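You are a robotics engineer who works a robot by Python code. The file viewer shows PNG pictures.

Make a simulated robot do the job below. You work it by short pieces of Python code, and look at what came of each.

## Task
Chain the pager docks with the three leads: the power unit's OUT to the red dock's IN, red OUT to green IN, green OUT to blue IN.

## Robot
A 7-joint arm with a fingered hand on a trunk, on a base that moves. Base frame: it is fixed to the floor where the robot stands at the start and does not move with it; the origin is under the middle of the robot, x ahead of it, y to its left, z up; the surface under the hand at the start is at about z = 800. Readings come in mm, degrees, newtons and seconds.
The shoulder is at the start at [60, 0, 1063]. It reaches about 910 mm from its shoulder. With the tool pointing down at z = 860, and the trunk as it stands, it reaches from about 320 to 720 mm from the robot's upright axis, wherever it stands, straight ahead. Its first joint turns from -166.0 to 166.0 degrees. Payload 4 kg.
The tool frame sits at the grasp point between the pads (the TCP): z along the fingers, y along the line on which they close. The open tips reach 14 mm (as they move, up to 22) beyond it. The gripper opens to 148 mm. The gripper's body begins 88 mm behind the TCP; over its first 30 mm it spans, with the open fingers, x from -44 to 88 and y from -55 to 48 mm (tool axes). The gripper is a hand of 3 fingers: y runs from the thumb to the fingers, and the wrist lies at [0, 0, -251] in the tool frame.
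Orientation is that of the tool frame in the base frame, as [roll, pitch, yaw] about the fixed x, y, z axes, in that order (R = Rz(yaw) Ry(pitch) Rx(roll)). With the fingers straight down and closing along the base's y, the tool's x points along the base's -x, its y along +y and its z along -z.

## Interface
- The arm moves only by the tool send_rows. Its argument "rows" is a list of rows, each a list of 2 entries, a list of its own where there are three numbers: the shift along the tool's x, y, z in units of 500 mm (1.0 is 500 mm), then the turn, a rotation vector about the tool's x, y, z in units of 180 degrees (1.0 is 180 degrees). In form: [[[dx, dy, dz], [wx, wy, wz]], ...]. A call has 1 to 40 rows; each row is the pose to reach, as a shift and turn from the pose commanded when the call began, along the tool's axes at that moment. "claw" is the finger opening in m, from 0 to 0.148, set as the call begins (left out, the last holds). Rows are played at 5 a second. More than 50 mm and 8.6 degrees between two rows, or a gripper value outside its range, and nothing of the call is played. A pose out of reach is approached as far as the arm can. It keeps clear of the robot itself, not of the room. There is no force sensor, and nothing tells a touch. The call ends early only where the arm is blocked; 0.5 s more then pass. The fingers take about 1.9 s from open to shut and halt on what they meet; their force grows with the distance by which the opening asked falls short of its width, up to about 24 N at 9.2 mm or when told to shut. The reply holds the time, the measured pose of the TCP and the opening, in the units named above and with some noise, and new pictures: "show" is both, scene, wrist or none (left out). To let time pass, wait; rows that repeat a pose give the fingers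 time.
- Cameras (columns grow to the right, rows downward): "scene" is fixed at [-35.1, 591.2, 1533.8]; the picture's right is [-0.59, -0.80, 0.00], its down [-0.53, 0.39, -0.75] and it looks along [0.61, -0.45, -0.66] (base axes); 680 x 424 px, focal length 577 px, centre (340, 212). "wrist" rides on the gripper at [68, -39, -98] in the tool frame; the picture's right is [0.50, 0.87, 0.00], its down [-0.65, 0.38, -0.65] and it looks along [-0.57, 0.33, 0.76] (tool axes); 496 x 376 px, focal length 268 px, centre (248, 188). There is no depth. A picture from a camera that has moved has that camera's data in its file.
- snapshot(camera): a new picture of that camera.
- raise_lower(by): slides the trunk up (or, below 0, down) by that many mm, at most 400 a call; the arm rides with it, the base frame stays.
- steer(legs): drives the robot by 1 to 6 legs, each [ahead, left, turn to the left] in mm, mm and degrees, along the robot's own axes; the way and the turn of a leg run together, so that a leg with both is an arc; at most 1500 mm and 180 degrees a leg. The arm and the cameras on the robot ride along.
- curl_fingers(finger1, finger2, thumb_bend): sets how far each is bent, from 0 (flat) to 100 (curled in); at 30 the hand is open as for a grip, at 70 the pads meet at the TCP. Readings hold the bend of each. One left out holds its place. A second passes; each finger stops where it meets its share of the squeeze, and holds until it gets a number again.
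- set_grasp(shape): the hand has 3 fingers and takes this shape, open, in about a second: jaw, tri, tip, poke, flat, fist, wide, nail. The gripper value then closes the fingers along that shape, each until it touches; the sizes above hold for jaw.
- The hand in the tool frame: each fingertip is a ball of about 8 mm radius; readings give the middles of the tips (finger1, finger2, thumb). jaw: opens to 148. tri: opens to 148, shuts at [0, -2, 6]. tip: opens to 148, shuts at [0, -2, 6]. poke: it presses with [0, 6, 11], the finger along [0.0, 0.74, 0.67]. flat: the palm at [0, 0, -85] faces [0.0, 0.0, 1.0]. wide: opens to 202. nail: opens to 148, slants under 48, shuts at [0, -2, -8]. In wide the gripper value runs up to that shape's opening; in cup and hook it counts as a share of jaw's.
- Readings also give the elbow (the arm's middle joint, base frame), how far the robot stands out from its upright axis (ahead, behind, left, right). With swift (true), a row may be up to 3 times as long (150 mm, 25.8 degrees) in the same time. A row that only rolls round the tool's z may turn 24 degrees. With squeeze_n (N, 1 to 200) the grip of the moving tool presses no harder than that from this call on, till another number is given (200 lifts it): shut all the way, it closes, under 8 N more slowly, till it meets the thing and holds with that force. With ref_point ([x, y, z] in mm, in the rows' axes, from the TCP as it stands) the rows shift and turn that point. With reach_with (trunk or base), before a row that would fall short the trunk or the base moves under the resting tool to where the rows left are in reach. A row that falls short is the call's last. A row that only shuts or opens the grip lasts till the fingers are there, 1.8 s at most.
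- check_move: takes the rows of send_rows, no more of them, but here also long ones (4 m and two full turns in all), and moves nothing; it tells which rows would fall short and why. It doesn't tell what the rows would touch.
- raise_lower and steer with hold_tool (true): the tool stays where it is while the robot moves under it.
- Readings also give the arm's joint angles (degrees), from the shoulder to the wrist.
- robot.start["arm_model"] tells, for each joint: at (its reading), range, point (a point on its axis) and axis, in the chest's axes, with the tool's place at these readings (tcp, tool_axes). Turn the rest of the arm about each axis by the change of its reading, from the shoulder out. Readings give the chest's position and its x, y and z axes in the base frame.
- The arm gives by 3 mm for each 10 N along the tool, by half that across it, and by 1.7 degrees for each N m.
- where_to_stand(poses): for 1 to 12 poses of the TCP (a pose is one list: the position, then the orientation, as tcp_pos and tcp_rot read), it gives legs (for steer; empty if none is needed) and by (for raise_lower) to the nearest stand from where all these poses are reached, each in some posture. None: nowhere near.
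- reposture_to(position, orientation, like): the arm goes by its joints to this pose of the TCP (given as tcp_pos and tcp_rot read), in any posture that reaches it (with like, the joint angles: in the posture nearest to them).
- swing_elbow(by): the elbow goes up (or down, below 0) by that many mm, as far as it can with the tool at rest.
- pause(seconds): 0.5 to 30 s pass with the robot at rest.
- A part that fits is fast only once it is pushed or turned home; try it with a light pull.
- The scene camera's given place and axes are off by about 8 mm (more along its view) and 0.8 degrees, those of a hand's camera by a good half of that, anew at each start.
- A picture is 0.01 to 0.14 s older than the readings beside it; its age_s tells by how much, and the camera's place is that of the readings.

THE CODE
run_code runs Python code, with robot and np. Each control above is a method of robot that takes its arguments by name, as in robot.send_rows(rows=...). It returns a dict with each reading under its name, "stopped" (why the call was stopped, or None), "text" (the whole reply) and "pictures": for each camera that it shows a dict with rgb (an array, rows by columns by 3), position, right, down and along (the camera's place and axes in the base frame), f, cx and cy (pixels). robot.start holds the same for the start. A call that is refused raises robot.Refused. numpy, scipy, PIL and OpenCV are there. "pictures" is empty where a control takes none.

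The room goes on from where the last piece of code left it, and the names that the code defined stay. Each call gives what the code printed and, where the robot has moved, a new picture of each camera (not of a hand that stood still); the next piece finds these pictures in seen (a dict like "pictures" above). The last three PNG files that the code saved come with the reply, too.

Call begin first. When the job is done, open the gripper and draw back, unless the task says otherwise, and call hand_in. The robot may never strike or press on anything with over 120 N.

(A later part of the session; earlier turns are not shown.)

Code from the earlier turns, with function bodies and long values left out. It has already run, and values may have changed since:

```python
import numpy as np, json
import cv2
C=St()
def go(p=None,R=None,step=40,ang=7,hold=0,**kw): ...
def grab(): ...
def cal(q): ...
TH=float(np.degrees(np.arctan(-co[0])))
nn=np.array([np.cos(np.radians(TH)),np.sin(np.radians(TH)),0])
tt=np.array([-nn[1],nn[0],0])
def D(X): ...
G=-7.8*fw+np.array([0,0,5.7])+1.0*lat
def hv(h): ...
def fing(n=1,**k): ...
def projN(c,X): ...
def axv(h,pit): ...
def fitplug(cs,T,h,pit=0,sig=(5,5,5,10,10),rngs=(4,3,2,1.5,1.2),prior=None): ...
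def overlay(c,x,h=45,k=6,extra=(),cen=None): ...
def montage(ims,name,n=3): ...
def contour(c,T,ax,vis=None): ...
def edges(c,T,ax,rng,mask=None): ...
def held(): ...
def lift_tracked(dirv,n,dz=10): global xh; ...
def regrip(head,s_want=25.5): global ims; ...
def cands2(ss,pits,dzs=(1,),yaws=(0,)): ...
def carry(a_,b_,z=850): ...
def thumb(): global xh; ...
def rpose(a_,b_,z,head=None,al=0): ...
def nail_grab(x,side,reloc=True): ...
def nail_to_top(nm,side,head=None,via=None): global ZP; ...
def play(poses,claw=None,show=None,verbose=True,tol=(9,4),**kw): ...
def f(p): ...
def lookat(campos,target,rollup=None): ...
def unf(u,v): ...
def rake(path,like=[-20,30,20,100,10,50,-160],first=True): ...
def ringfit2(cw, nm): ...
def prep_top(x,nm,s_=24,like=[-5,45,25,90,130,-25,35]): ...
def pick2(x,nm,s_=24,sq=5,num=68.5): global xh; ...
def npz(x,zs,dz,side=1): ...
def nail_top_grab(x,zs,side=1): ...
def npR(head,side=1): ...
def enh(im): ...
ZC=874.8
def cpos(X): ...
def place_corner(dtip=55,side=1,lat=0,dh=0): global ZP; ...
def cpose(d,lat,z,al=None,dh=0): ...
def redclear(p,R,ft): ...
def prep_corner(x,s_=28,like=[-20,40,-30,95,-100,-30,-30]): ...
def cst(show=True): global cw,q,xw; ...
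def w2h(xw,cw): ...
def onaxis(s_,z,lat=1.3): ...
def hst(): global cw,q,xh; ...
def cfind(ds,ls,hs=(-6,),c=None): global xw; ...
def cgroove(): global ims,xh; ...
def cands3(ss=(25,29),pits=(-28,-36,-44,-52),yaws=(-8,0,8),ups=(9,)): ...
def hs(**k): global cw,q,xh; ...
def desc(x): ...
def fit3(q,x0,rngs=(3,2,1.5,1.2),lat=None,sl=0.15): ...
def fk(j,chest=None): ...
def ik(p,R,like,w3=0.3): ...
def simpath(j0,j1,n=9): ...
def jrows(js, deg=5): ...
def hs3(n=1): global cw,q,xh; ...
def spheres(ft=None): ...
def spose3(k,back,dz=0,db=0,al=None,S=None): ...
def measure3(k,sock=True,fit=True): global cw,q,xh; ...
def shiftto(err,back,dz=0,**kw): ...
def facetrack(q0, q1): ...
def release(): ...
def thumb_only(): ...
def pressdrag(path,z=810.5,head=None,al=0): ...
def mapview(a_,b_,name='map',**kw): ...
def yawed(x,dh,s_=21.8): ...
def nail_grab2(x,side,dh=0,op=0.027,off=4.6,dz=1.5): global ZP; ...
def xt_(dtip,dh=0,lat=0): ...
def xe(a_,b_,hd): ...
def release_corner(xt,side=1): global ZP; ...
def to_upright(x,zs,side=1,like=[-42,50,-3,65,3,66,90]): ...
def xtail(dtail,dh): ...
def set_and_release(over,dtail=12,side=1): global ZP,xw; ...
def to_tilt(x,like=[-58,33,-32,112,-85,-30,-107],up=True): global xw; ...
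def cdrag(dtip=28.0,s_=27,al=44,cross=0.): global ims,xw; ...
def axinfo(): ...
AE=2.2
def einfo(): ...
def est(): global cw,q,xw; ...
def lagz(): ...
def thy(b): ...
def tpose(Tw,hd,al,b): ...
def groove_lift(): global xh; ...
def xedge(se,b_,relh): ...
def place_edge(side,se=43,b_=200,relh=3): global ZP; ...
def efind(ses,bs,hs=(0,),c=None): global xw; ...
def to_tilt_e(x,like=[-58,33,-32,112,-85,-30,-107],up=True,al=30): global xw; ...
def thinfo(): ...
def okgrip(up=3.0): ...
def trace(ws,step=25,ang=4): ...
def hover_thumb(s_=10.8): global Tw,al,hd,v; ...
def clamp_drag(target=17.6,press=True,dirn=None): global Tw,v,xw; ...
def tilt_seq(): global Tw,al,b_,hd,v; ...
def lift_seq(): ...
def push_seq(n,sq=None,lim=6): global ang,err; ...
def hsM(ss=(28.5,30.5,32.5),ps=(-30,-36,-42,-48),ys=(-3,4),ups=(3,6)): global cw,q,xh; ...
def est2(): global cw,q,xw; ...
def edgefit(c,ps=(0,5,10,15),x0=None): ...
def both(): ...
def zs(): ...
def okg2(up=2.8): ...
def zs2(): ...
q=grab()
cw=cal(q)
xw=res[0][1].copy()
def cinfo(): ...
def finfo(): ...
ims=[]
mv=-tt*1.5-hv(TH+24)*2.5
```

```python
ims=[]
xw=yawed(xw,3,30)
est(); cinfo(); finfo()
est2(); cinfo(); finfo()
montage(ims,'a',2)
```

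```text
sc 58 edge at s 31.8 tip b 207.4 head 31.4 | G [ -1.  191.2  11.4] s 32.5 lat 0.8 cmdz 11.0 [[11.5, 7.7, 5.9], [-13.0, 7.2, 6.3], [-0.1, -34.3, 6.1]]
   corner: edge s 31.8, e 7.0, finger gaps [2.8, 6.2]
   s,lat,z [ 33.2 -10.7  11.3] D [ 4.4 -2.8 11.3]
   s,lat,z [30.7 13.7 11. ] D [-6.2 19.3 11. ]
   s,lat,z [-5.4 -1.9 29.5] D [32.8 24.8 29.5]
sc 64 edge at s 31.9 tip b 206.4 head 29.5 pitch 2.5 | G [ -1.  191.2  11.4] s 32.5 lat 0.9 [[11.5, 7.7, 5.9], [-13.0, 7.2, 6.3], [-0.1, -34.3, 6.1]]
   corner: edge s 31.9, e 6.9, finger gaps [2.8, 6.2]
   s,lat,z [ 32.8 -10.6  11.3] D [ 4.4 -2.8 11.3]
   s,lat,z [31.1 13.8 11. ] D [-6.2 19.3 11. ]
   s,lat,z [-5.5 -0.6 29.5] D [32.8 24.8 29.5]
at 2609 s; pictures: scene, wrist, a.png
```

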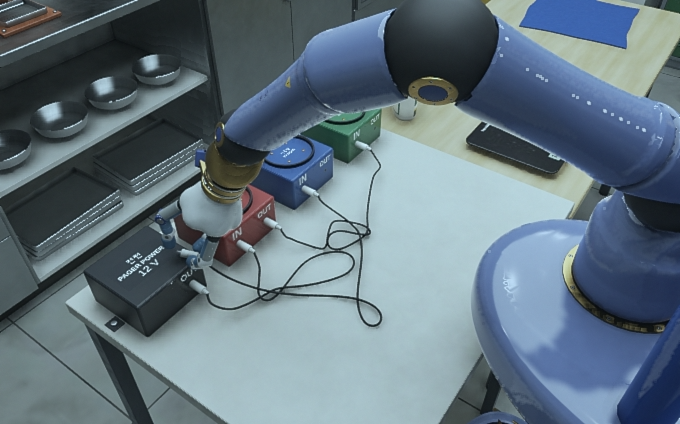

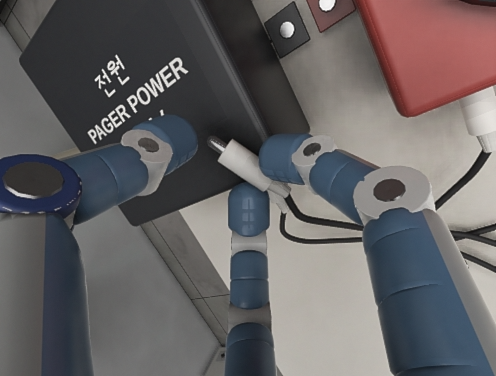

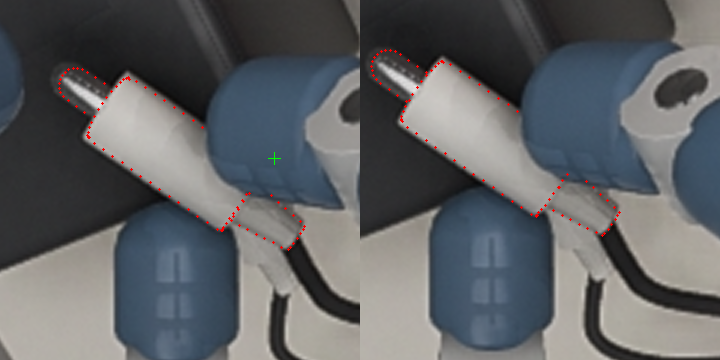

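```python
ims=[]
go(hold=0,verbose=False,squeeze_n=8)
fing(1,thumb_bend=64); est2(); thinfo()
fing(2,thumb_bend=67.6); est2(); cinfo(); finfo()
montage(ims,'a',2)
```

```text
fingers [67.0, 66.0, 64.0] [[11.6, 6.7, 7.0], [-13.0, 7.0, 6.8], [-0.1, -20.1, 6.2]] 13.5
sc 54 edge at s 32.0 tip b 207.3 head 30.6 pitch -0.8 | G [ -1.  191.2  11.2] s 32.8 lat 0.7 [[10.3, 5.4, 5.5], [-14.4, 8.4, 6.1], [0.0, -19.2, 6.2]]
   thumb s,lat,z [ 8.4 -0.8 22.5] thumb a-AE 20.7
fingers [65.0, 68.0, 67.0] [[12.1, 9.0, 6.6], [-10.2, 5.0, 6.6], [-0.2, -13.7, 5.8]] 10.9
sc 27 edge at s 30.4 tip b 210.0 head 34.2 pitch 1.9 | G [ -1.2 191.1  11.7] s 32.4 lat -0.8 [[12.1, 9.0, 6.6], [-10.2, 5.0, 6.6], [-0.2, -13.7, 5.8]]
   corner: edge s 30.4, e 9.2, finger gaps [3.8, 3.3]
   s,lat,z [ 34.6 -12.8  10.4] D [ 3.7 -3.8 10.4]
   s,lat,z [28.3  8.9 12. ] D [-3.3 17.7 12. ]
   s,lat,z [13.2 -3.  21. ] D [15.9 16.3 21. ]
at 2614 s; pictures: scene, wrist, a.png
```

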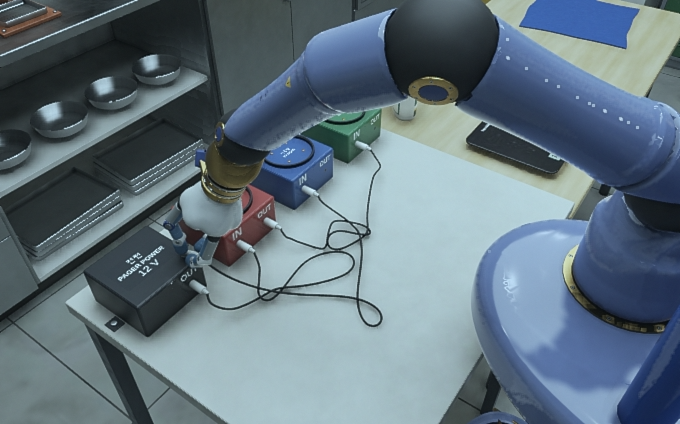

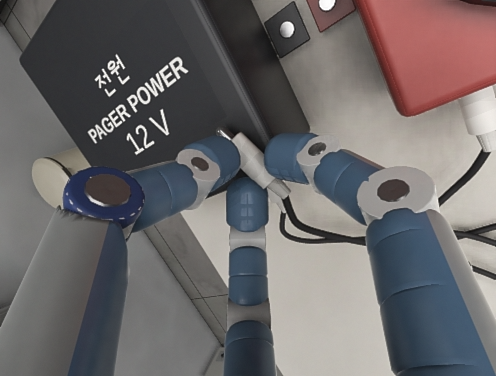

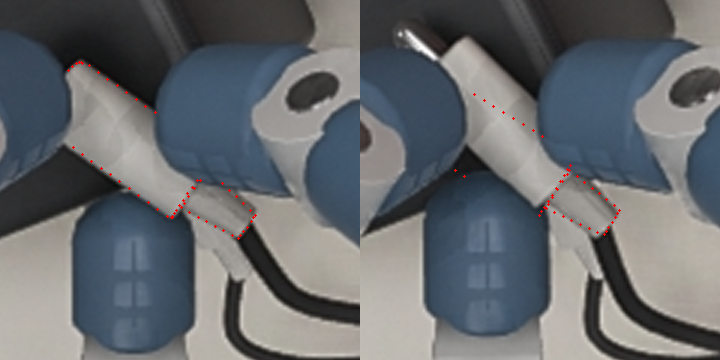

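```python
def est3(dhs=(0,-6,6),dss=(0,),dps=(0,),dls=(0,),grabnew=True):
    global xw,cw,q
    if grabnew: q=grab(); cw=cal(q)
    best=None
    for dh in dhs:
      for ds in dss:
        for dp in dps:
          for dl in dls:
            x0=yawed(xw,dh,31); x0[:3]+=hv(x0[3])*ds+hv(x0[3]+90)*dl; x0[2]=ZC+6+31*np.sin(np.radians(dp)); x0[4]=dp
            y,e=fitplug([cw],x0[:3],x0[3],x0[4],sig=(4,4,1.,8,3),rngs=(4,3,2,1.5,1.2),prior=list(x0))
            tgt,n2,w,vis,L=edges(cw,y[:3],axv(*y[3:]),1.2); r_=((projN(cw,contour(cw,y[:3],axv(*y[3:]),vis)[0])-tgt)*n2).sum(1); sc=(w*np.exp(-r_**2/0.5)*((L=='rear')*2+1)).sum()
            if best is None or sc>best[0]: best=(sc,y)
    xw=best[1]; Gm=cw['tp']+cw['tR']@G; ax=hv(xw[3]); s_=(xw[:3]-Gm)@ax; off=Gm-(xw[:3]-ax*s_)
    print('sc %.0f edge at s %.1f tip b %.1f head %.1f pitch %.1f tipz %.1f'%(best[0],*einfo(),xw[4],xw[2]-ZC),'| G',np.round(D(Gm)-[AE,0,ZC],1),'s %.1f lat %.1f'%(s_,off@hv(xw[3]+90)),q['r']['fingertips'])
    ims.append(overlay(cw,xw,h=60,k=4,cen=(255,170))); return s_,off@hv(xw[3]+90)
ims=[]
est3(dhs=(-10,-15,-20,-25),dss=(0,2),dps=(0,4)); cinfo(); finfo()
montage(ims,'a',1)
```

```text
sc 66 edge at s 32.3 tip b 200.6 head 19.9 pitch -1.8 tipz 5.3 | G [ -1.2 191.1  11.7] s 32.9 lat 1.8 [[12.1, 9.0, 6.6], [-10.2, 5.0, 6.6], [-0.2, -13.7, 5.8]]
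   corner: edge s 32.3, e 5.8, finger gaps [3.8, 3.3]
   s,lat,z [ 32.1 -10.3  10.4] D [ 3.7 -3.8 10.4]
   s,lat,z [31.3 12.3 12. ] D [-3.3 17.7 12. ]
   s,lat,z [13.7  4.5 21. ] D [15.9 16.3 21. ]
at 2614 s; pictures: scene, wrist, a.png
```

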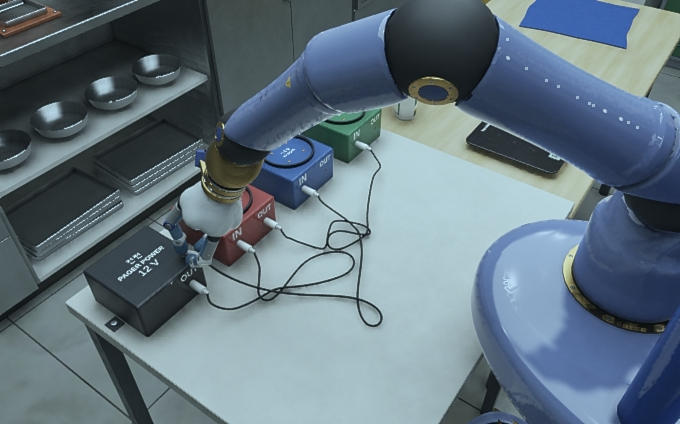

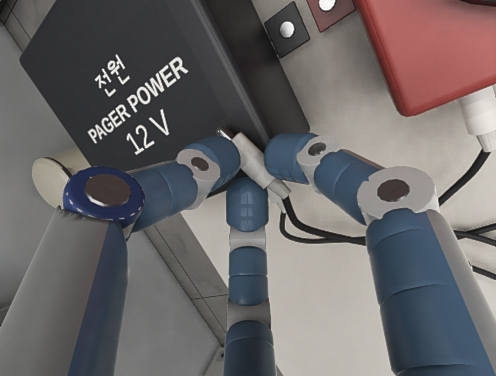

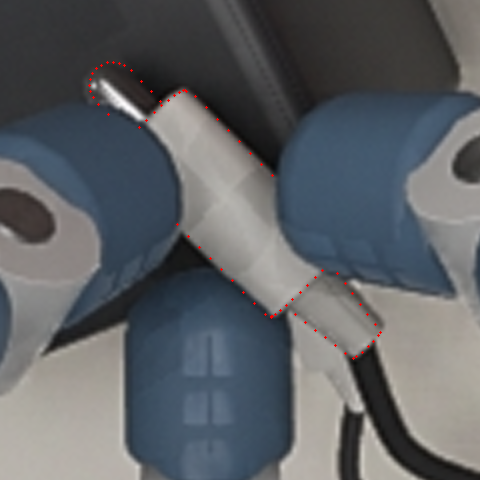

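```python
ims=[]
fing(1,finger2=67.0); fing(1,finger1=68.0)
est3(dhs=(0,5,10),dps=(0,4)); cinfo(); finfo()
montage(ims,'a',1)
```

```text
fingers [66.0, 68.0, 67.0] [[13.2, 6.6, 7.3], [-10.7, 4.7, 5.8], [-0.2, -13.7, 5.8]] 9.9
fingers [65.0, 67.0, 67.0] [[14.1, 8.5, 7.9], [-11.9, 6.5, 5.3], [-0.2, -13.7, 5.8]] 11.8
sc 77 edge at s 33.6 tip b 200.9 head 21.2 pitch -2.6 tipz 5.2 | G [ -1.1 191.3  11.8] s 33.7 lat 2.8 [[14.1, 8.5, 7.9], [-10.1, 5.5, 5.9], [-0.2, -13.7, 5.8]]
   corner: edge s 33.6, e 5.0, finger gaps [4.9, 3.8]
   s,lat,z [ 31.9 -11.2   9.5] D [ 5.6 -4.9  9.5]
   s,lat,z [32.6 13.1 12.5] D [-3.8 17.5 12.5]
   s,lat,z [14.4  5.  21.1] D [16.  16.5 21.1]
at 2617 s; pictures: scene, wrist, a.png
```

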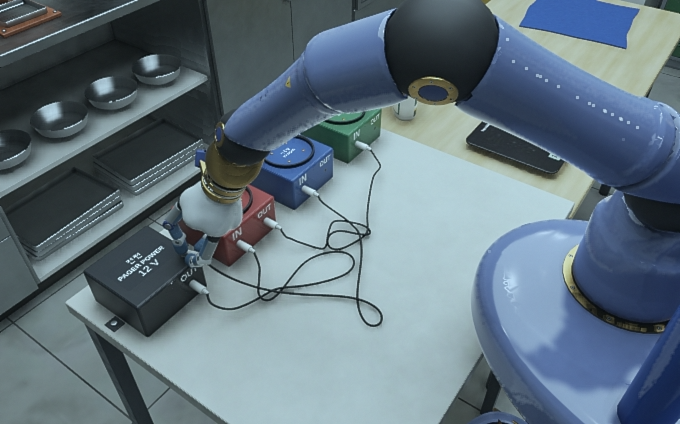

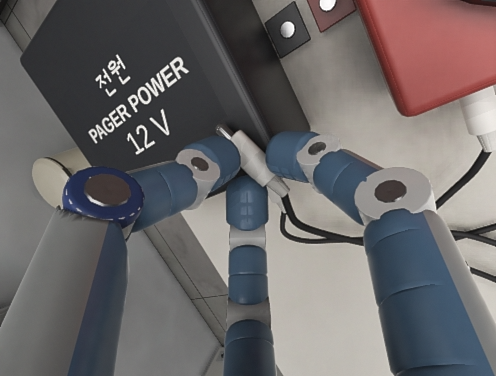

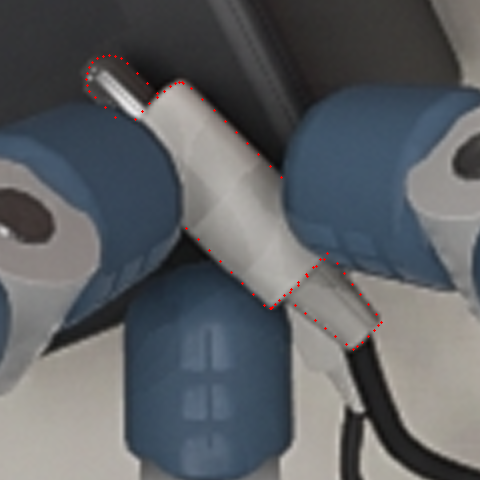

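```python
ims=[]
fing(1,finger1=63.5,finger2=63.5)
go(C.p+[0,0,5],step=2,hold=1,verbose=False); fing(2,thumb_bend=60,finger1=63.5,finger2=63.5)
est3(dhs=(0,-5,5)); cinfo(); finfo()
est(); cinfo()
montage(ims[:1],'a',1); montage(ims[1:],'b',1)
```

```text
fingers [63.0, 64.0, 66.0] [[18.2, 9.6, 6.3], [-16.3, 10.3, 6.5], [0.1, -13.0, 6.3]] 15.1
fingers [63.0, 63.0, 60.0] [[17.8, 11.0, 6.0], [-18.3, 9.7, 5.8], [0.0, -26.6, 5.8]] 26.2
sc 89 edge at s 32.9 tip b 200.4 head 19.1 pitch -0.7 tipz 6.3 | G [ -0.6 190.   15.9] s 33.3 lat 0.5 [[17.8, 11.0, 6.0], [-18.3, 9.7, 5.8], [0.0, -26.6, 5.8]]
   corner: edge s 32.9, e 5.9, finger gaps [10.9, 10.4]
   s,lat,z [ 33.6 -17.5  14.3] D [  5.  -10.9  14.3]
   s,lat,z [37.5 18.4 14.9] D [-10.4  21.7  14.9]
   s,lat,z [ 2.7  4.8 30.9] D [26.9 20.3 30.9]
sc 91 edge at s 32.8 tip b 200.5 head 19.0 | G [ -0.6 190.   15.9] s 33.3 lat 0.4 cmdz 16.0 [[17.8, 11.0, 6.0], [-18.3, 9.7, 5.8], [0.0, -26.6, 5.8]]
   corner: edge s 32.8, e 6.0, finger gaps [10.9, 10.4]
at 2622 s; pictures: scene, wrist, a.png, b.png
```

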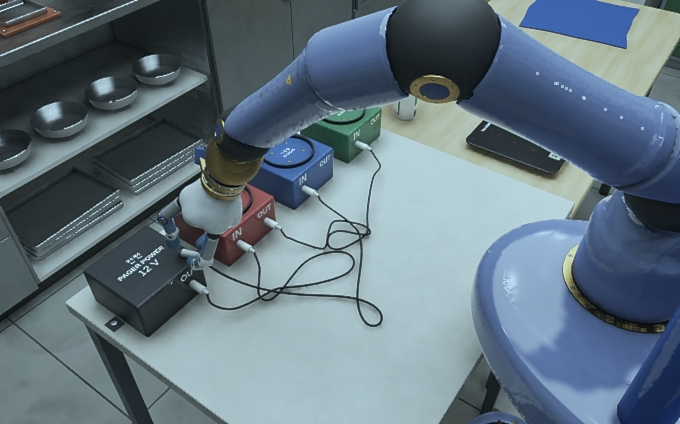

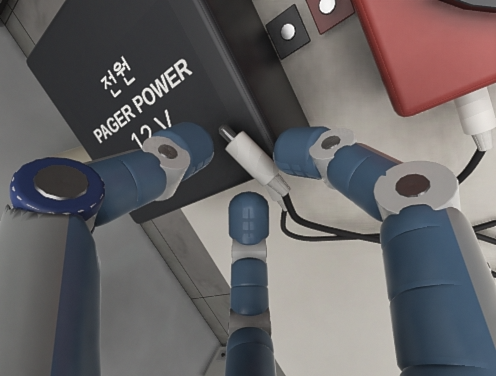

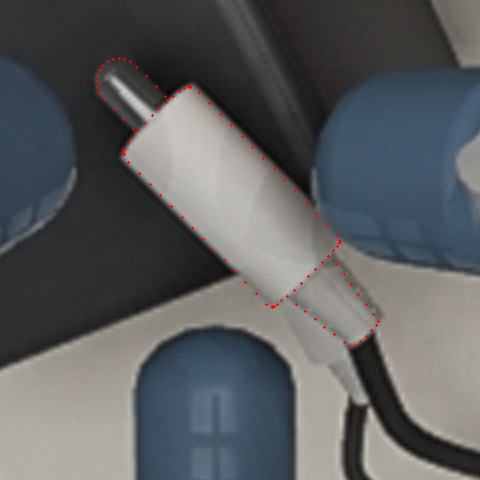

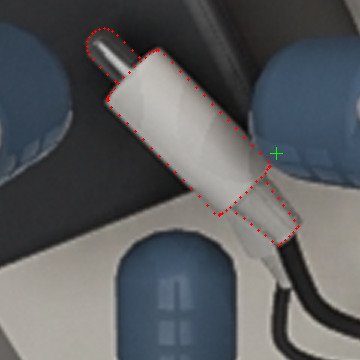

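```python
ims=[]
hd=TH+20; al=21; bt=66.6
go(*tpose(onaxis(12.5,27,.8),hd,al,bt),step=3,ang=2,hold=1,verbose=False,squeeze_n=6); fing(2,thumb_bend=bt); est(); v=thinfo()
Tw=onaxis(12.5,22,.8); go(*tpose(Tw,hd,al,bt),step=2,hold=2,verbose=False); est(); v=thinfo()
Tw=Tw+hv(xw[3])*np.clip(v[0]-12.5,-2,2)*.8-hv(xw[3]+90)*np.clip(v[1]-1.6,-2,2)*.8; go(*tpose(Tw,hd,al,bt),step=1.2,hold=2,verbose=False); est(); v=thinfo(); cinfo(); finfo()
montage(ims,'a',3); print(q['r']['joint angles'])
```

```text
fingers [63.0, 63.0, 66.0] [[17.8, 11.0, 6.0], [-18.3, 9.7, 5.8], [-0.6, -15.0, 6.0]] 16.7
sc 69 edge at s 32.5 tip b 199.8 head 18.1 | G [ -2.  191.3  18.6] s 33.9 lat 2.1 cmdz 19.1 [[17.8, 11.0, 6.0], [-18.3, 9.7, 5.8], [-0.6, -15.0, 6.0]]
   thumb s,lat,z [12.6  3.5 26.6] thumb a-AE 17.9
sc 76 edge at s 33.2 tip b 200.1 head 18.4 | G [ -2.  191.3  13.8] s 34.5 lat 2.2 cmdz 14.1 [[17.8, 11.0, 6.0], [-18.3, 9.7, 5.8], [-0.6, -15.0, 6.0]]
   thumb s,lat,z [13.2  3.4 21.8] thumb a-AE 17.9
sc 69 edge at s 33.2 tip b 200.1 head 19.9 | G [ -1.1 189.9  14.3] s 33.8 lat 1.4 cmdz 14.1 [[17.8, 11.0, 6.0], [-18.3, 9.7, 5.8], [-0.6, -15.0, 6.0]]
   thumb s,lat,z [12.5  2.1 22.3] thumb a-AE 18.8
   corner: edge s 33.2, e 5.0, finger gaps [11.6, 9.0]
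   s,lat,z [ 36.7 -16.4  13. ] D [  2.4 -11.6  13. ]
   s,lat,z [35.6 19.7 13.5] D [-9.  22.7 13.5]
   s,lat,z [12.5  2.1 22.3] D [18.8 14.  22.3]
[-70.2, 57.6, -44.4, 88.1, -116.8, -36.2, -39.9]
at 2628 s; pictures: scene, wrist, a.png
```

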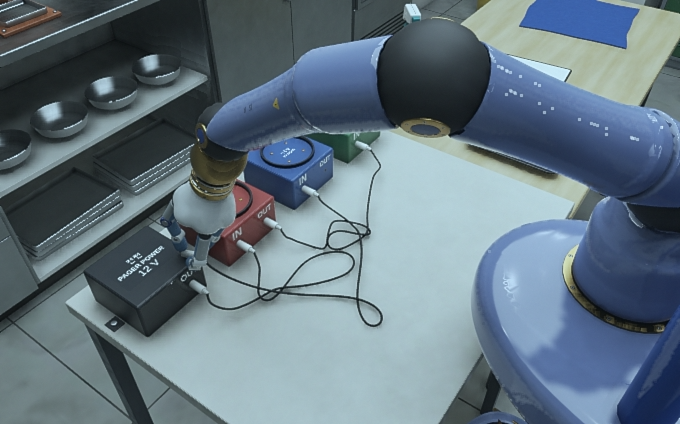

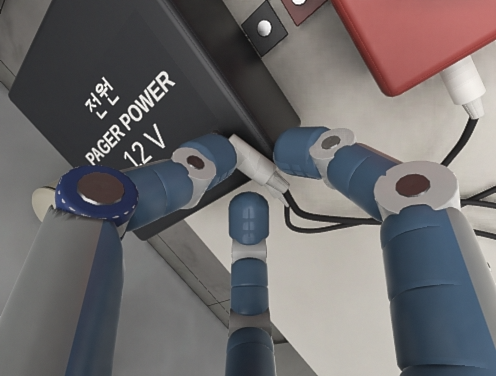

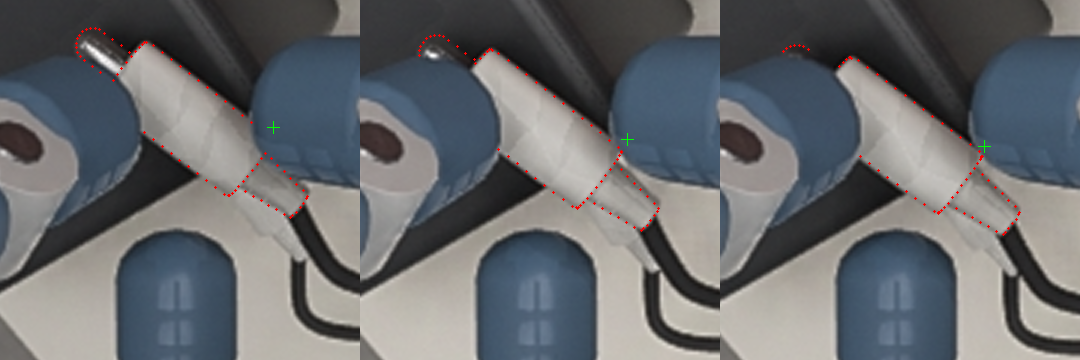

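```python
ims=[]
Tw=Tw-tt*0.3; Tw[2]=ZC+17.2; go(*tpose(Tw,hd,al,bt),step=1.2,hold=2,verbose=False); est(); v=thinfo(); cinfo()
if abs(v[1]-1.3)<2.2:
    mv=-hv(TH+25)*5; Tw=Tw+mv; go(*tpose(Tw,hd,al,bt),step=1.2,hold=1,verbose=False); xw[:3]+=mv*.9; est(); v=thinfo(); cinfo()
montage(ims,'a',2)
```

```text
sc 69 edge at s 34.1 tip b 200.7 head 20.8 | G [  0.1 189.6  11.2] s 33.7 lat 0.9 cmdz 9.3 [[17.8, 11.0, 6.0], [-18.3, 9.7, 5.8], [-0.3, -14.7, 6.4]]
   thumb s,lat,z [12.4  0.9 18.6] thumb a-AE 19.9
   corner: edge s 34.1, e 4.8, finger gaps [11.9, 7.8]
sc 71 edge at s 28.7 tip b 198.3 head 20.5 | G [ -5.3 187.5   9.5] s 34.0 lat 1.1 cmdz 9.3 [[17.8, 11.0, 6.0], [-18.3, 9.7, 5.8], [-0.2, -15.4, 6.1]]
   thumb s,lat,z [12.1  1.1 17.4] thumb a-AE 15.2
   corner: edge s 28.7, e 4.4, finger gaps [14.2, 13.2]
at 2633 s; pictures: scene, wrist, a.png
```

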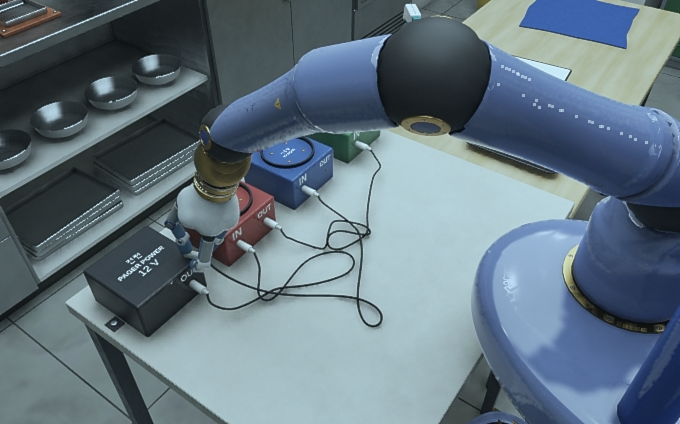

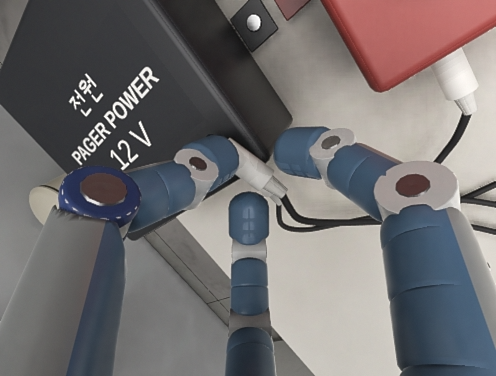

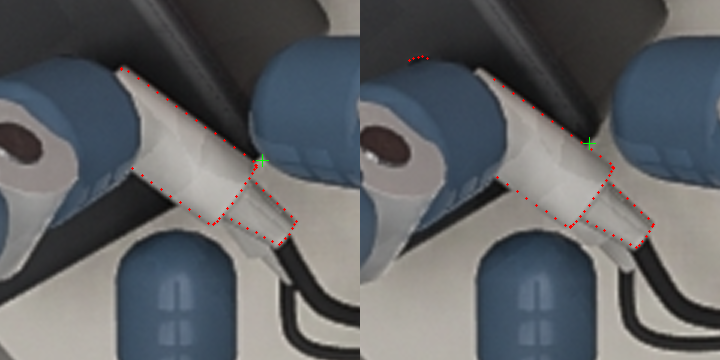

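```python
ims=[]
mv=-hv(TH+20)*5.5; Tw=Tw+mv; go(*tpose(Tw,hd,al,bt),step=1.2,hold=1,verbose=False); xw[:3]+=mv*.9; est(); v=thinfo(); cinfo()
if abs(v[1]-1.3)<1.8:
    al=27; go(*tpose(Tw,hd,al,bt),step=1.2,ang=1.5,hold=1,verbose=False); est(); v=thinfo(); cinfo()
montage(ims,'a',2)
```

```text
sc 61 edge at s 23.5 tip b 197.3 head 19.9 | G [-10.6 185.7   9.3] s 34.7 lat 0.2 cmdz 9.3 [[17.8, 11.0, 6.0], [-18.3, 9.7, 5.8], [-0.5, -17.0, 5.8]]
   thumb s,lat,z [11.4  0.8 17.9] thumb a-AE 11.1
   corner: edge s 23.5, e 5.5, finger gaps [17.3, 18.5]
sc 64 edge at s 23.5 tip b 197.4 head 19.1 | G [ -9.2 186.2   7.3] s 33.3 lat -0.3 cmdz 7.1 [[17.8, 11.0, 6.0], [-18.3, 9.7, 5.8], [-0.3, -15.0, 5.7]]
   thumb s,lat,z [13.   0.3 17.7] thumb a-AE 9.8
   corner: edge s 23.5, e 5.9, finger gaps [16.3, 17.0]
at 2637 s; pictures: scene, wrist, a.png
```

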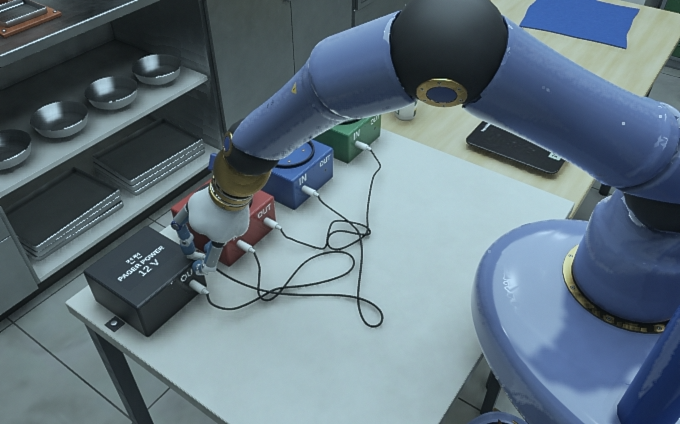

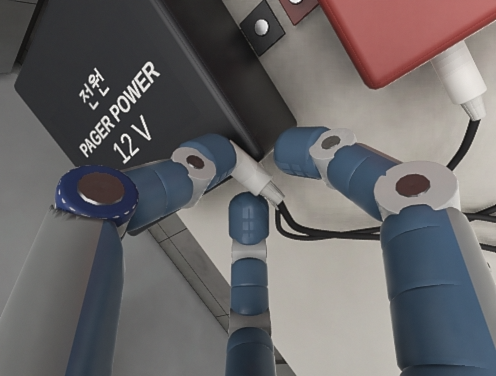

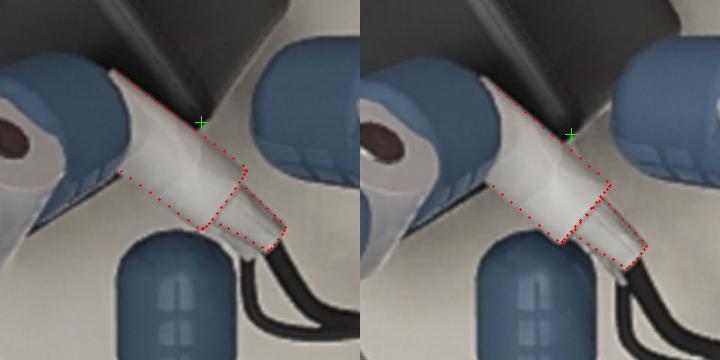

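```python
ims=[]
for al,back in ((33,0.6),(39,0.8)):
    Tw=Tw-hv(hd+90)*np.clip(v[1]-1.2,-1.5,1.5)*.5-hv(TH+20)*back
    go(*tpose(Tw,hd,al,bt),step=1.2,ang=1.5,hold=1,verbose=False); est(); v=thinfo(); cinfo()
    if abs(v[1]-1.2)>2.2: print('STOP'); break
finfo(); print(q['r']['joint angles'])
montage(ims,'a',2)
```

```text
sc 57 edge at s 23.4 tip b 196.3 head 17.7 | G [ -9.5 185.1   5.3] s 33.7 lat -1.0 cmdz 5.1 [[17.8, 11.0, 6.0], [-18.3, 9.7, 5.8], [0.7, -15.0, 5.7]]
   thumb s,lat,z [14.6 -0.9 17.7] thumb a-AE 8.7
   corner: edge s 23.4, e 5.4, finger gaps [17.3, 17.2]
sc 71 edge at s 23.2 tip b 196.7 head 18.2 | G [ -9.6 186.4   2.8] s 33.3 lat 0.0 cmdz 3.2 [[17.8, 11.0, 6.0], [-18.3, 9.7, 5.8], [-0.4, -15.8, 6.6]]
   thumb s,lat,z [14.4  1.1 16.9] thumb a-AE 8.0
   corner: edge s 23.2, e 5.7, finger gaps [15.9, 17.3]
   s,lat,z [ 35.  -17.8   0.6] D [ -5.7 -14.9   0.6]
   s,lat,z [35.4 18.3  1.5] D [-17.3  19.3   1.5]
   s,lat,z [14.4  1.1 16.9] D [ 8.   9.5 16.9]
[-70.9, 52.9, -37.3, 107.0, -52.6, -22.6, -105.2]
at 2642 s; pictures: scene, wrist, a.png
```

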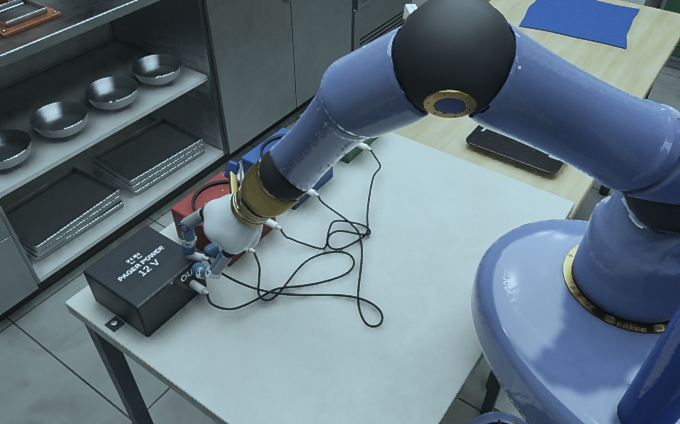

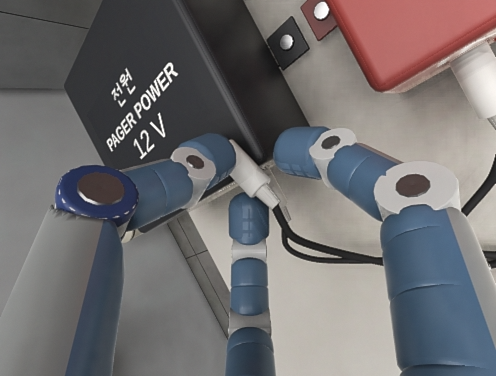

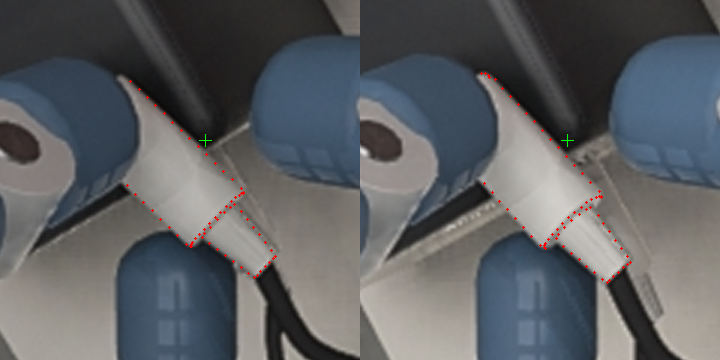

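```python
ims=[]
for al,back in ((43,0.6),(47,0.7)):
    Tw=Tw-hv(hd+90)*np.clip(v[1]-1.2,-1.5,1.5)*.5-hv(TH+20)*back
    go(*tpose(Tw,hd,al,bt),step=1.2,ang=1.5,hold=1,verbose=False); est(); v=thinfo(); cinfo()
    if abs(v[1]-1.2)>2.2: print('STOP'); break
finfo(); print(q['r']['joint angles'])
montage(ims,'a',2)
```

```text
sc 81 edge at s 23.0 tip b 197.3 head 18.9 | G [ -9.  187.2   1.9] s 32.3 lat 0.5 cmdz 2.0 [[17.8, 11.0, 6.0], [-18.3, 9.7, 5.8], [0.3, -14.7, 5.9]]
   thumb s,lat,z [15.7  0.6 17.1] thumb a-AE 6.7
   corner: edge s 23.0, e 6.0, finger gaps [14.8, 16.5]
sc 94 edge at s 23.7 tip b 196.9 head 18.7 | G [ -7.5 187.1   0.5] s 31.5 lat 0.4 cmdz 0.9 [[17.8, 11.0, 6.0], [-18.3, 9.7, 5.8], [0.6, -14.9, 5.4]]
   thumb s,lat,z [16.2  0.2 17.3] thumb a-AE 7.0
   corner: edge s 23.7, e 5.5, finger gaps [14.5, 15.0]
   s,lat,z [ 33.  -17.5  -2. ] D [ -3.2 -14.1  -2. ]
   s,lat,z [33.1 18.6 -1. ] D [-15.   20.1  -1. ]
   s,lat,z [16.2  0.2 17.3] D [ 7.   8.  17.3]
[-79.2, 60.1, -46.3, 111.9, -31.9, -34.6, -115.8]
at 2646 s; pictures: scene, wrist, a.png
```

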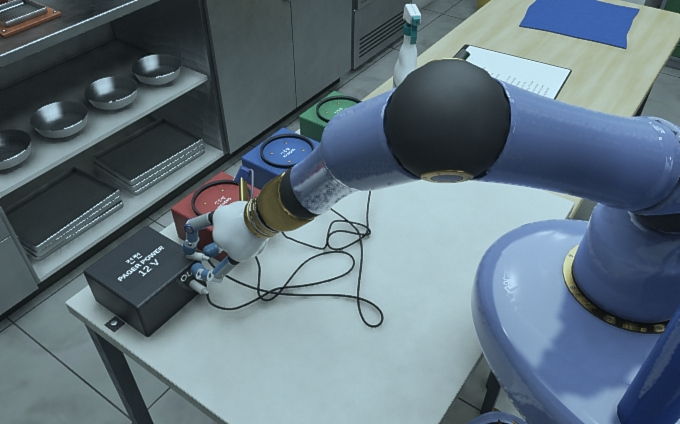

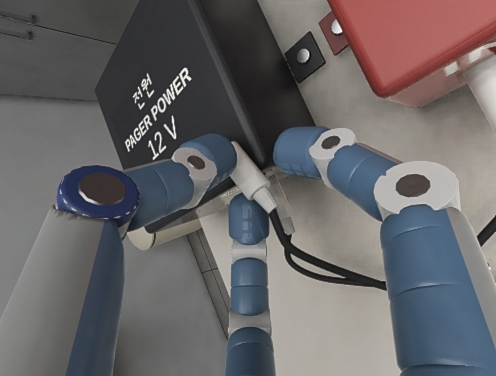

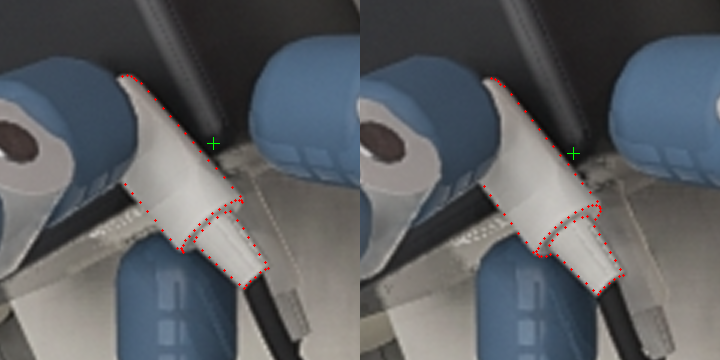

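```python
ims=[]
mv=-hv(TH+20)*1.3; Tw=Tw+mv+hv(hd+90)*0.3
go(*tpose(Tw,hd,al,bt),step=.7,hold=2,verbose=False); xw[:3]+=mv*.9; est(); v=thinfo(); cinfo()
fing(1,finger1=65.5,finger2=65.5); est(); cinfo(); finfo()
montage(ims,'a',2)
```

```text
sc 95 edge at s 22.4 tip b 196.9 head 18.7 | G [-10.  186.6   1.3] s 32.9 lat 0.3 cmdz 0.9 [[17.8, 11.0, 6.0], [-18.3, 9.7, 5.8], [-0.3, -16.1, 5.5]]
   thumb s,lat,z [16.7  1.1 18.8] thumb a-AE 5.1
   corner: edge s 22.4, e 5.9, finger gaps [15.6, 17.4]
fingers [65.0, 65.0, 66.0] [[14.4, 8.7, 6.5], [-15.1, 7.8, 6.5], [-0.3, -16.1, 5.5]] 14.1
sc 95 edge at s 22.4 tip b 196.8 head 18.5 | G [-10.1 186.6   1.5] s 32.9 lat 0.3 cmdz 0.9 [[14.4, 8.7, 6.5], [-15.1, 7.8, 6.5], [-0.1, -14.7, 5.6]]
   corner: edge s 22.4, e 5.9, finger gaps [11.9, 14.7]
   s,lat,z [ 32.5 -14.1   0.3] D [ -5.2 -10.7   0.3]
   s,lat,z [32.8 15.4  0.9] D [-14.7  17.2   0.9]
   s,lat,z [17.6  0.9 17.9] D [ 4.2  8.3 17.9]
at 2650 s; pictures: scene, wrist, a.png
```

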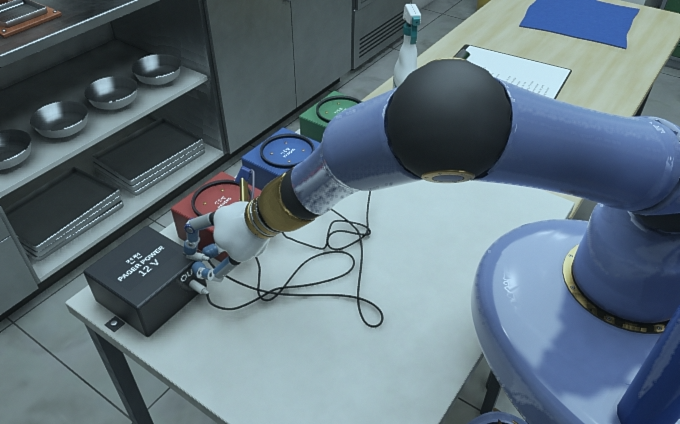

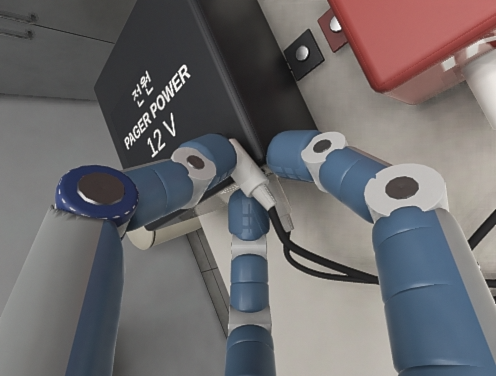

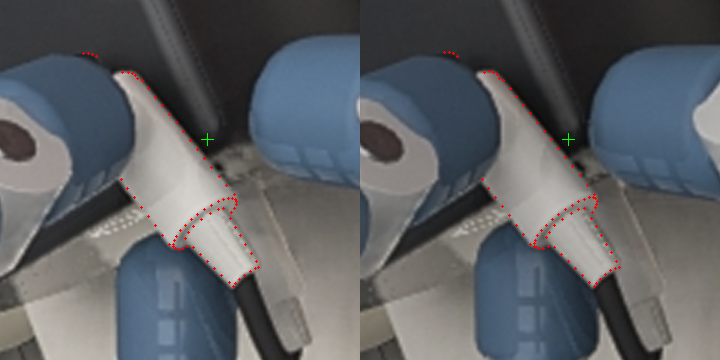

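```python
ims=[]
fing(1,finger1=66.5,finger2=66.5); est(); cinfo(); finfo()
fing(1,finger1=67.4,finger2=67.4); est(); cinfo(); finfo()
xh=w2h(xw,cw); hs3(1); print(okg2())
montage(ims,'a',3)
```

```text
fingers [66.0, 66.0, 65.0] [[12.9, 7.7, 6.5], [-13.1, 8.1, 6.1], [-0.6, -15.4, 4.3]] 12.3
sc 96 edge at s 22.6 tip b 197.3 head 20.3 | G [-10.1 186.7   1.2] s 33.0 lat 0.9 cmdz 0.9 [[12.9, 7.7, 6.5], [-13.1, 8.1, 6.1], [-0.6, -15.4, 4.3]]
   corner: edge s 22.6, e 5.7, finger gaps [10.3, 14.5]
   s,lat,z [ 32.4 -12.    0.7] D [-5.  -9.   0.7]
   s,lat,z [32.9 14.   0.6] D [-14.5  15.2   0.6]
   s,lat,z [18.1  1.5 19. ] D [ 3.6  8.7 19. ]
fingers [67.0, 67.0, 65.0] [[12.4, 6.4, 6.2], [-11.7, 7.1, 5.9], [0.6, -15.1, 5.5]] 9.5
sc 90 edge at s 23.4 tip b 197.6 head 20.9 | G [-10.1 186.5   1.3] s 33.9 lat 1.0 cmdz 0.9 [[12.4, 6.4, 6.2], [-11.9, 7.4, 6.7], [0.6, -15.1, 5.5]]
   corner: edge s 23.4, e 5.5, finger gaps [9.7, 13.3]
   s,lat,z [ 32.7 -11.4   2. ] D [-4.6 -8.5  2. ]
   s,lat,z [32.7 12.9  0.8] D [-13.3  14.2   0.8]
   s,lat,z [18.3  0.3 18.1] D [ 4.6  7.5 18.1]
score 91 s 34.0 lat -0.8 up 4.7 yaw 0.7 pitch -9.4 [[12.4, 6.4, 6.2], [-11.9, 7.4, 6.7], [0.6, -15.1, 5.5]]
True
at 2653 s; pictures: scene, wrist, a.png
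```

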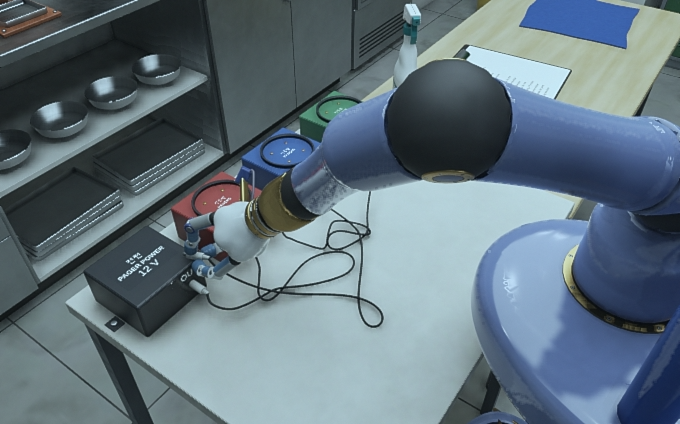

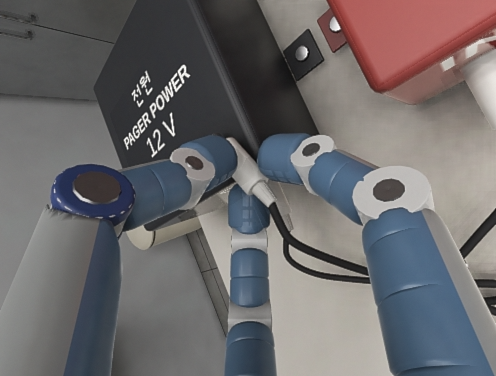

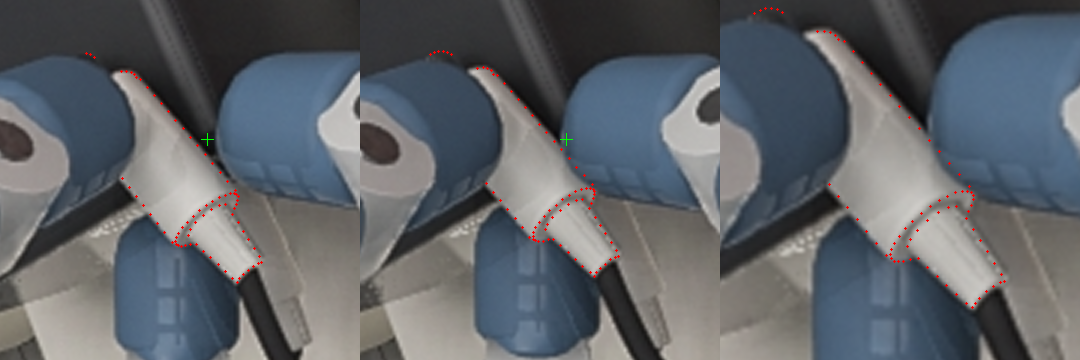

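```python
ims=[]
go(hold=0,verbose=False,squeeze_n=6); fing(1,finger1=68.2,finger2=68.2); both()
if okg2():
    go(C.p+[0,0,2.5],step=1,hold=1,verbose=False); both(); okg2()
montage(ims,'a',2)
```

```text
fingers [66.0, 67.0, 66.0] [[11.4, 8.2, 7.3], [-11.1, 6.6, 5.9], [0.5, -15.2, 5.5]] 10.7
score 78 s 35.1 lat -0.7 up 3.3 yaw 2.5 pitch -9.8 [[11.4, 8.2, 7.3], [-11.1, 6.6, 5.9], [0.5, -15.2, 5.5]]
   edge s 24.4, tip z 4.2, head 22.6, pitch -1.0 G [-10.2 186.3   1.4]
CHECK FAILED
at 2654 s; pictures: scene, wrist, a.png
```

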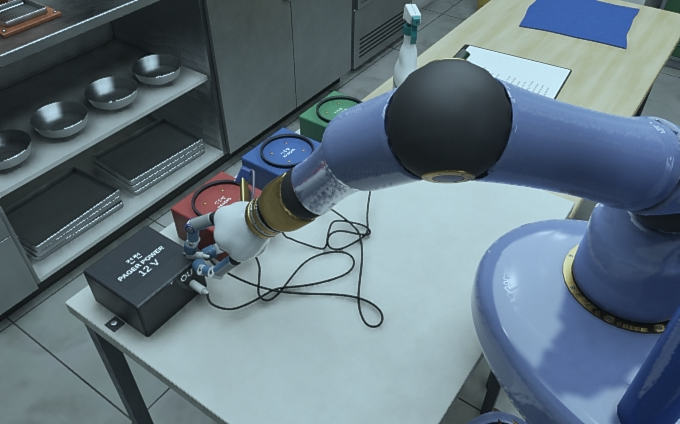

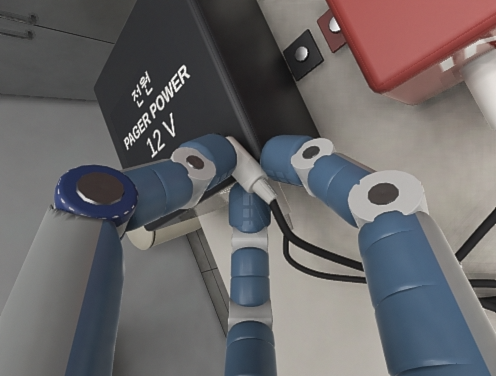

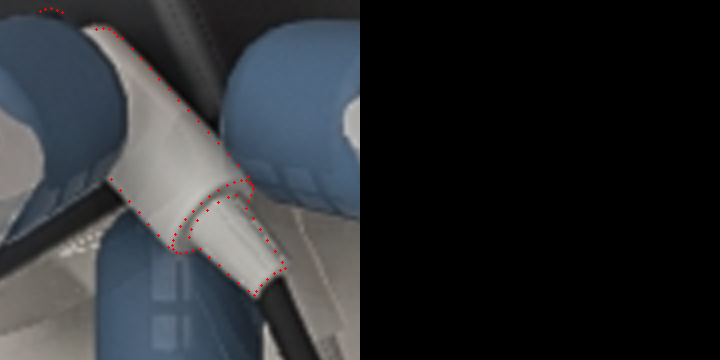

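```python
ims=[]
xw[:3]+=hv(xw[3])*0.7
est(); cinfo(); finfo(); est2(); finfo()
q=grab(); ims.append(cv2.resize(q['rgb'][125:215,210:300],(360,360),interpolation=cv2.INTER_CUBIC))
montage(ims,'a',3)
```

```text
sc 82 edge at s 24.1 tip b 198.0 head 23.4 | G [-10.2 186.3   1.5] s 34.3 lat 2.0 cmdz 0.9 [[11.4, 8.2, 7.3], [-11.1, 6.6, 5.9], [0.5, -15.2, 5.5]]
   corner: edge s 24.1, e 4.7, finger gaps [9.6, 13.1]
   s,lat,z [34.1 -9.4  0.1] D [-5.5 -7.9  0.1]
   s,lat,z [32.7 13.1  2.2] D [-13.1  13.2   2.2]
   s,lat,z [18.8  0.7 18.4] D [ 4.6  7.4 18.4]
sc 80 edge at s 23.9 tip b 197.7 head 23.9 pitch -1.8 | G [-10.2 186.3   1.5] s 33.9 lat 2.5 [[11.4, 8.2, 7.3], [-11.1, 6.6, 5.9], [0.5, -15.2, 5.5]]
   s,lat,z [33.8 -8.9  0.1] D [-5.5 -7.9  0.1]
   s,lat,z [32.2 13.5  2.2] D [-13.1  13.2   2.2]
   s,lat,z [18.4  1.1 18.4] D [ 4.6  7.4 18.4]
at 2655 s; pictures: scene, wrist, a.png
```

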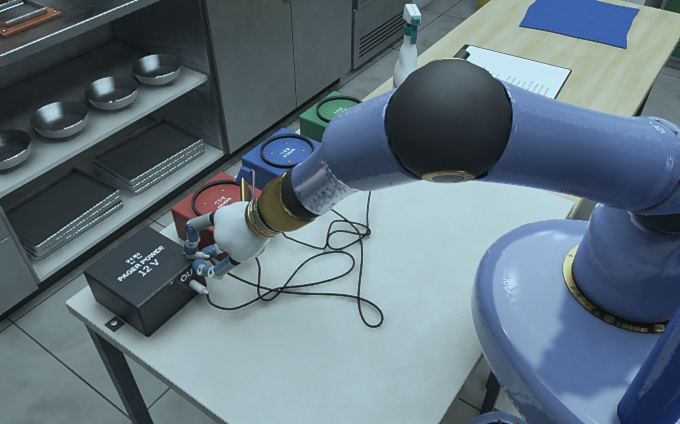

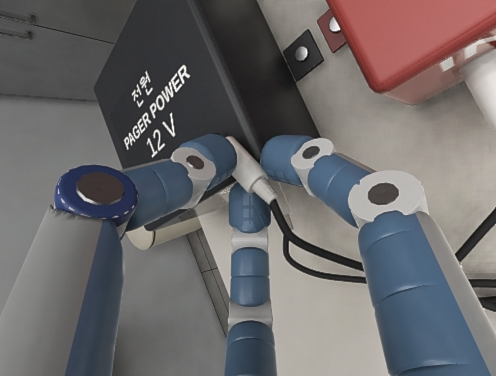

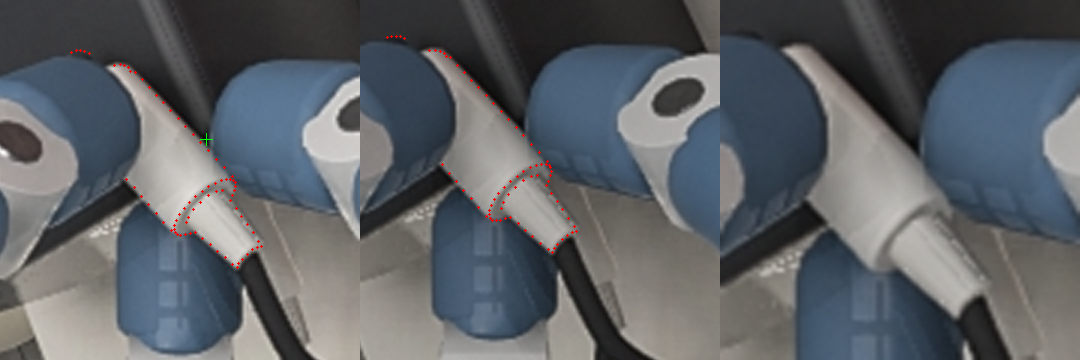

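```python
ims=[]
xh=w2h(xw,cw); print(np.round(desc(xh),1),xh[3:])
go(C.p+[0,0,2.5],step=1,hold=1,verbose=False); both()
fing(1,thumb_bend=67.4); both(); hs3(2)
montage(ims,'a',3)
```

```text
[33.7 -2.5  5.9] [  3.88 -10.57]
score 80 s 34.4 lat -0.5 up 4.2 yaw 1.0 pitch -14.8 [[10.8, 7.4, 6.8], [-10.2, 7.2, 6.0], [-0.6, -14.5, 4.9]]
   edge s 26.1, tip z 3.3, head 21.1, pitch -5.9 G [ -8.3 186.8   2.6]
fingers [67.0, 67.0, 68.0] [[10.8, 7.4, 6.8], [-11.1, 5.2, 6.4], [-0.6, -13.8, 6.8]] 8.6
score 75 s 35.1 lat -0.3 up 4.0 yaw -0.3 pitch -15.6 [[10.8, 7.4, 6.8], [-11.1, 5.2, 6.4], [-0.6, -13.8, 6.8]]
   edge s 25.6, tip z 2.9, head 19.8, pitch -6.6 G [ -9.4 186.7   3. ]
score 77 s 35.1 lat -0.3 up 4.0 yaw -0.1 pitch -15.7 [[10.8, 7.4, 6.8], [-11.1, 5.2, 6.4], [-0.6, -13.8, 6.8]]
at 2658 s; pictures: scene, wrist, a.png
```

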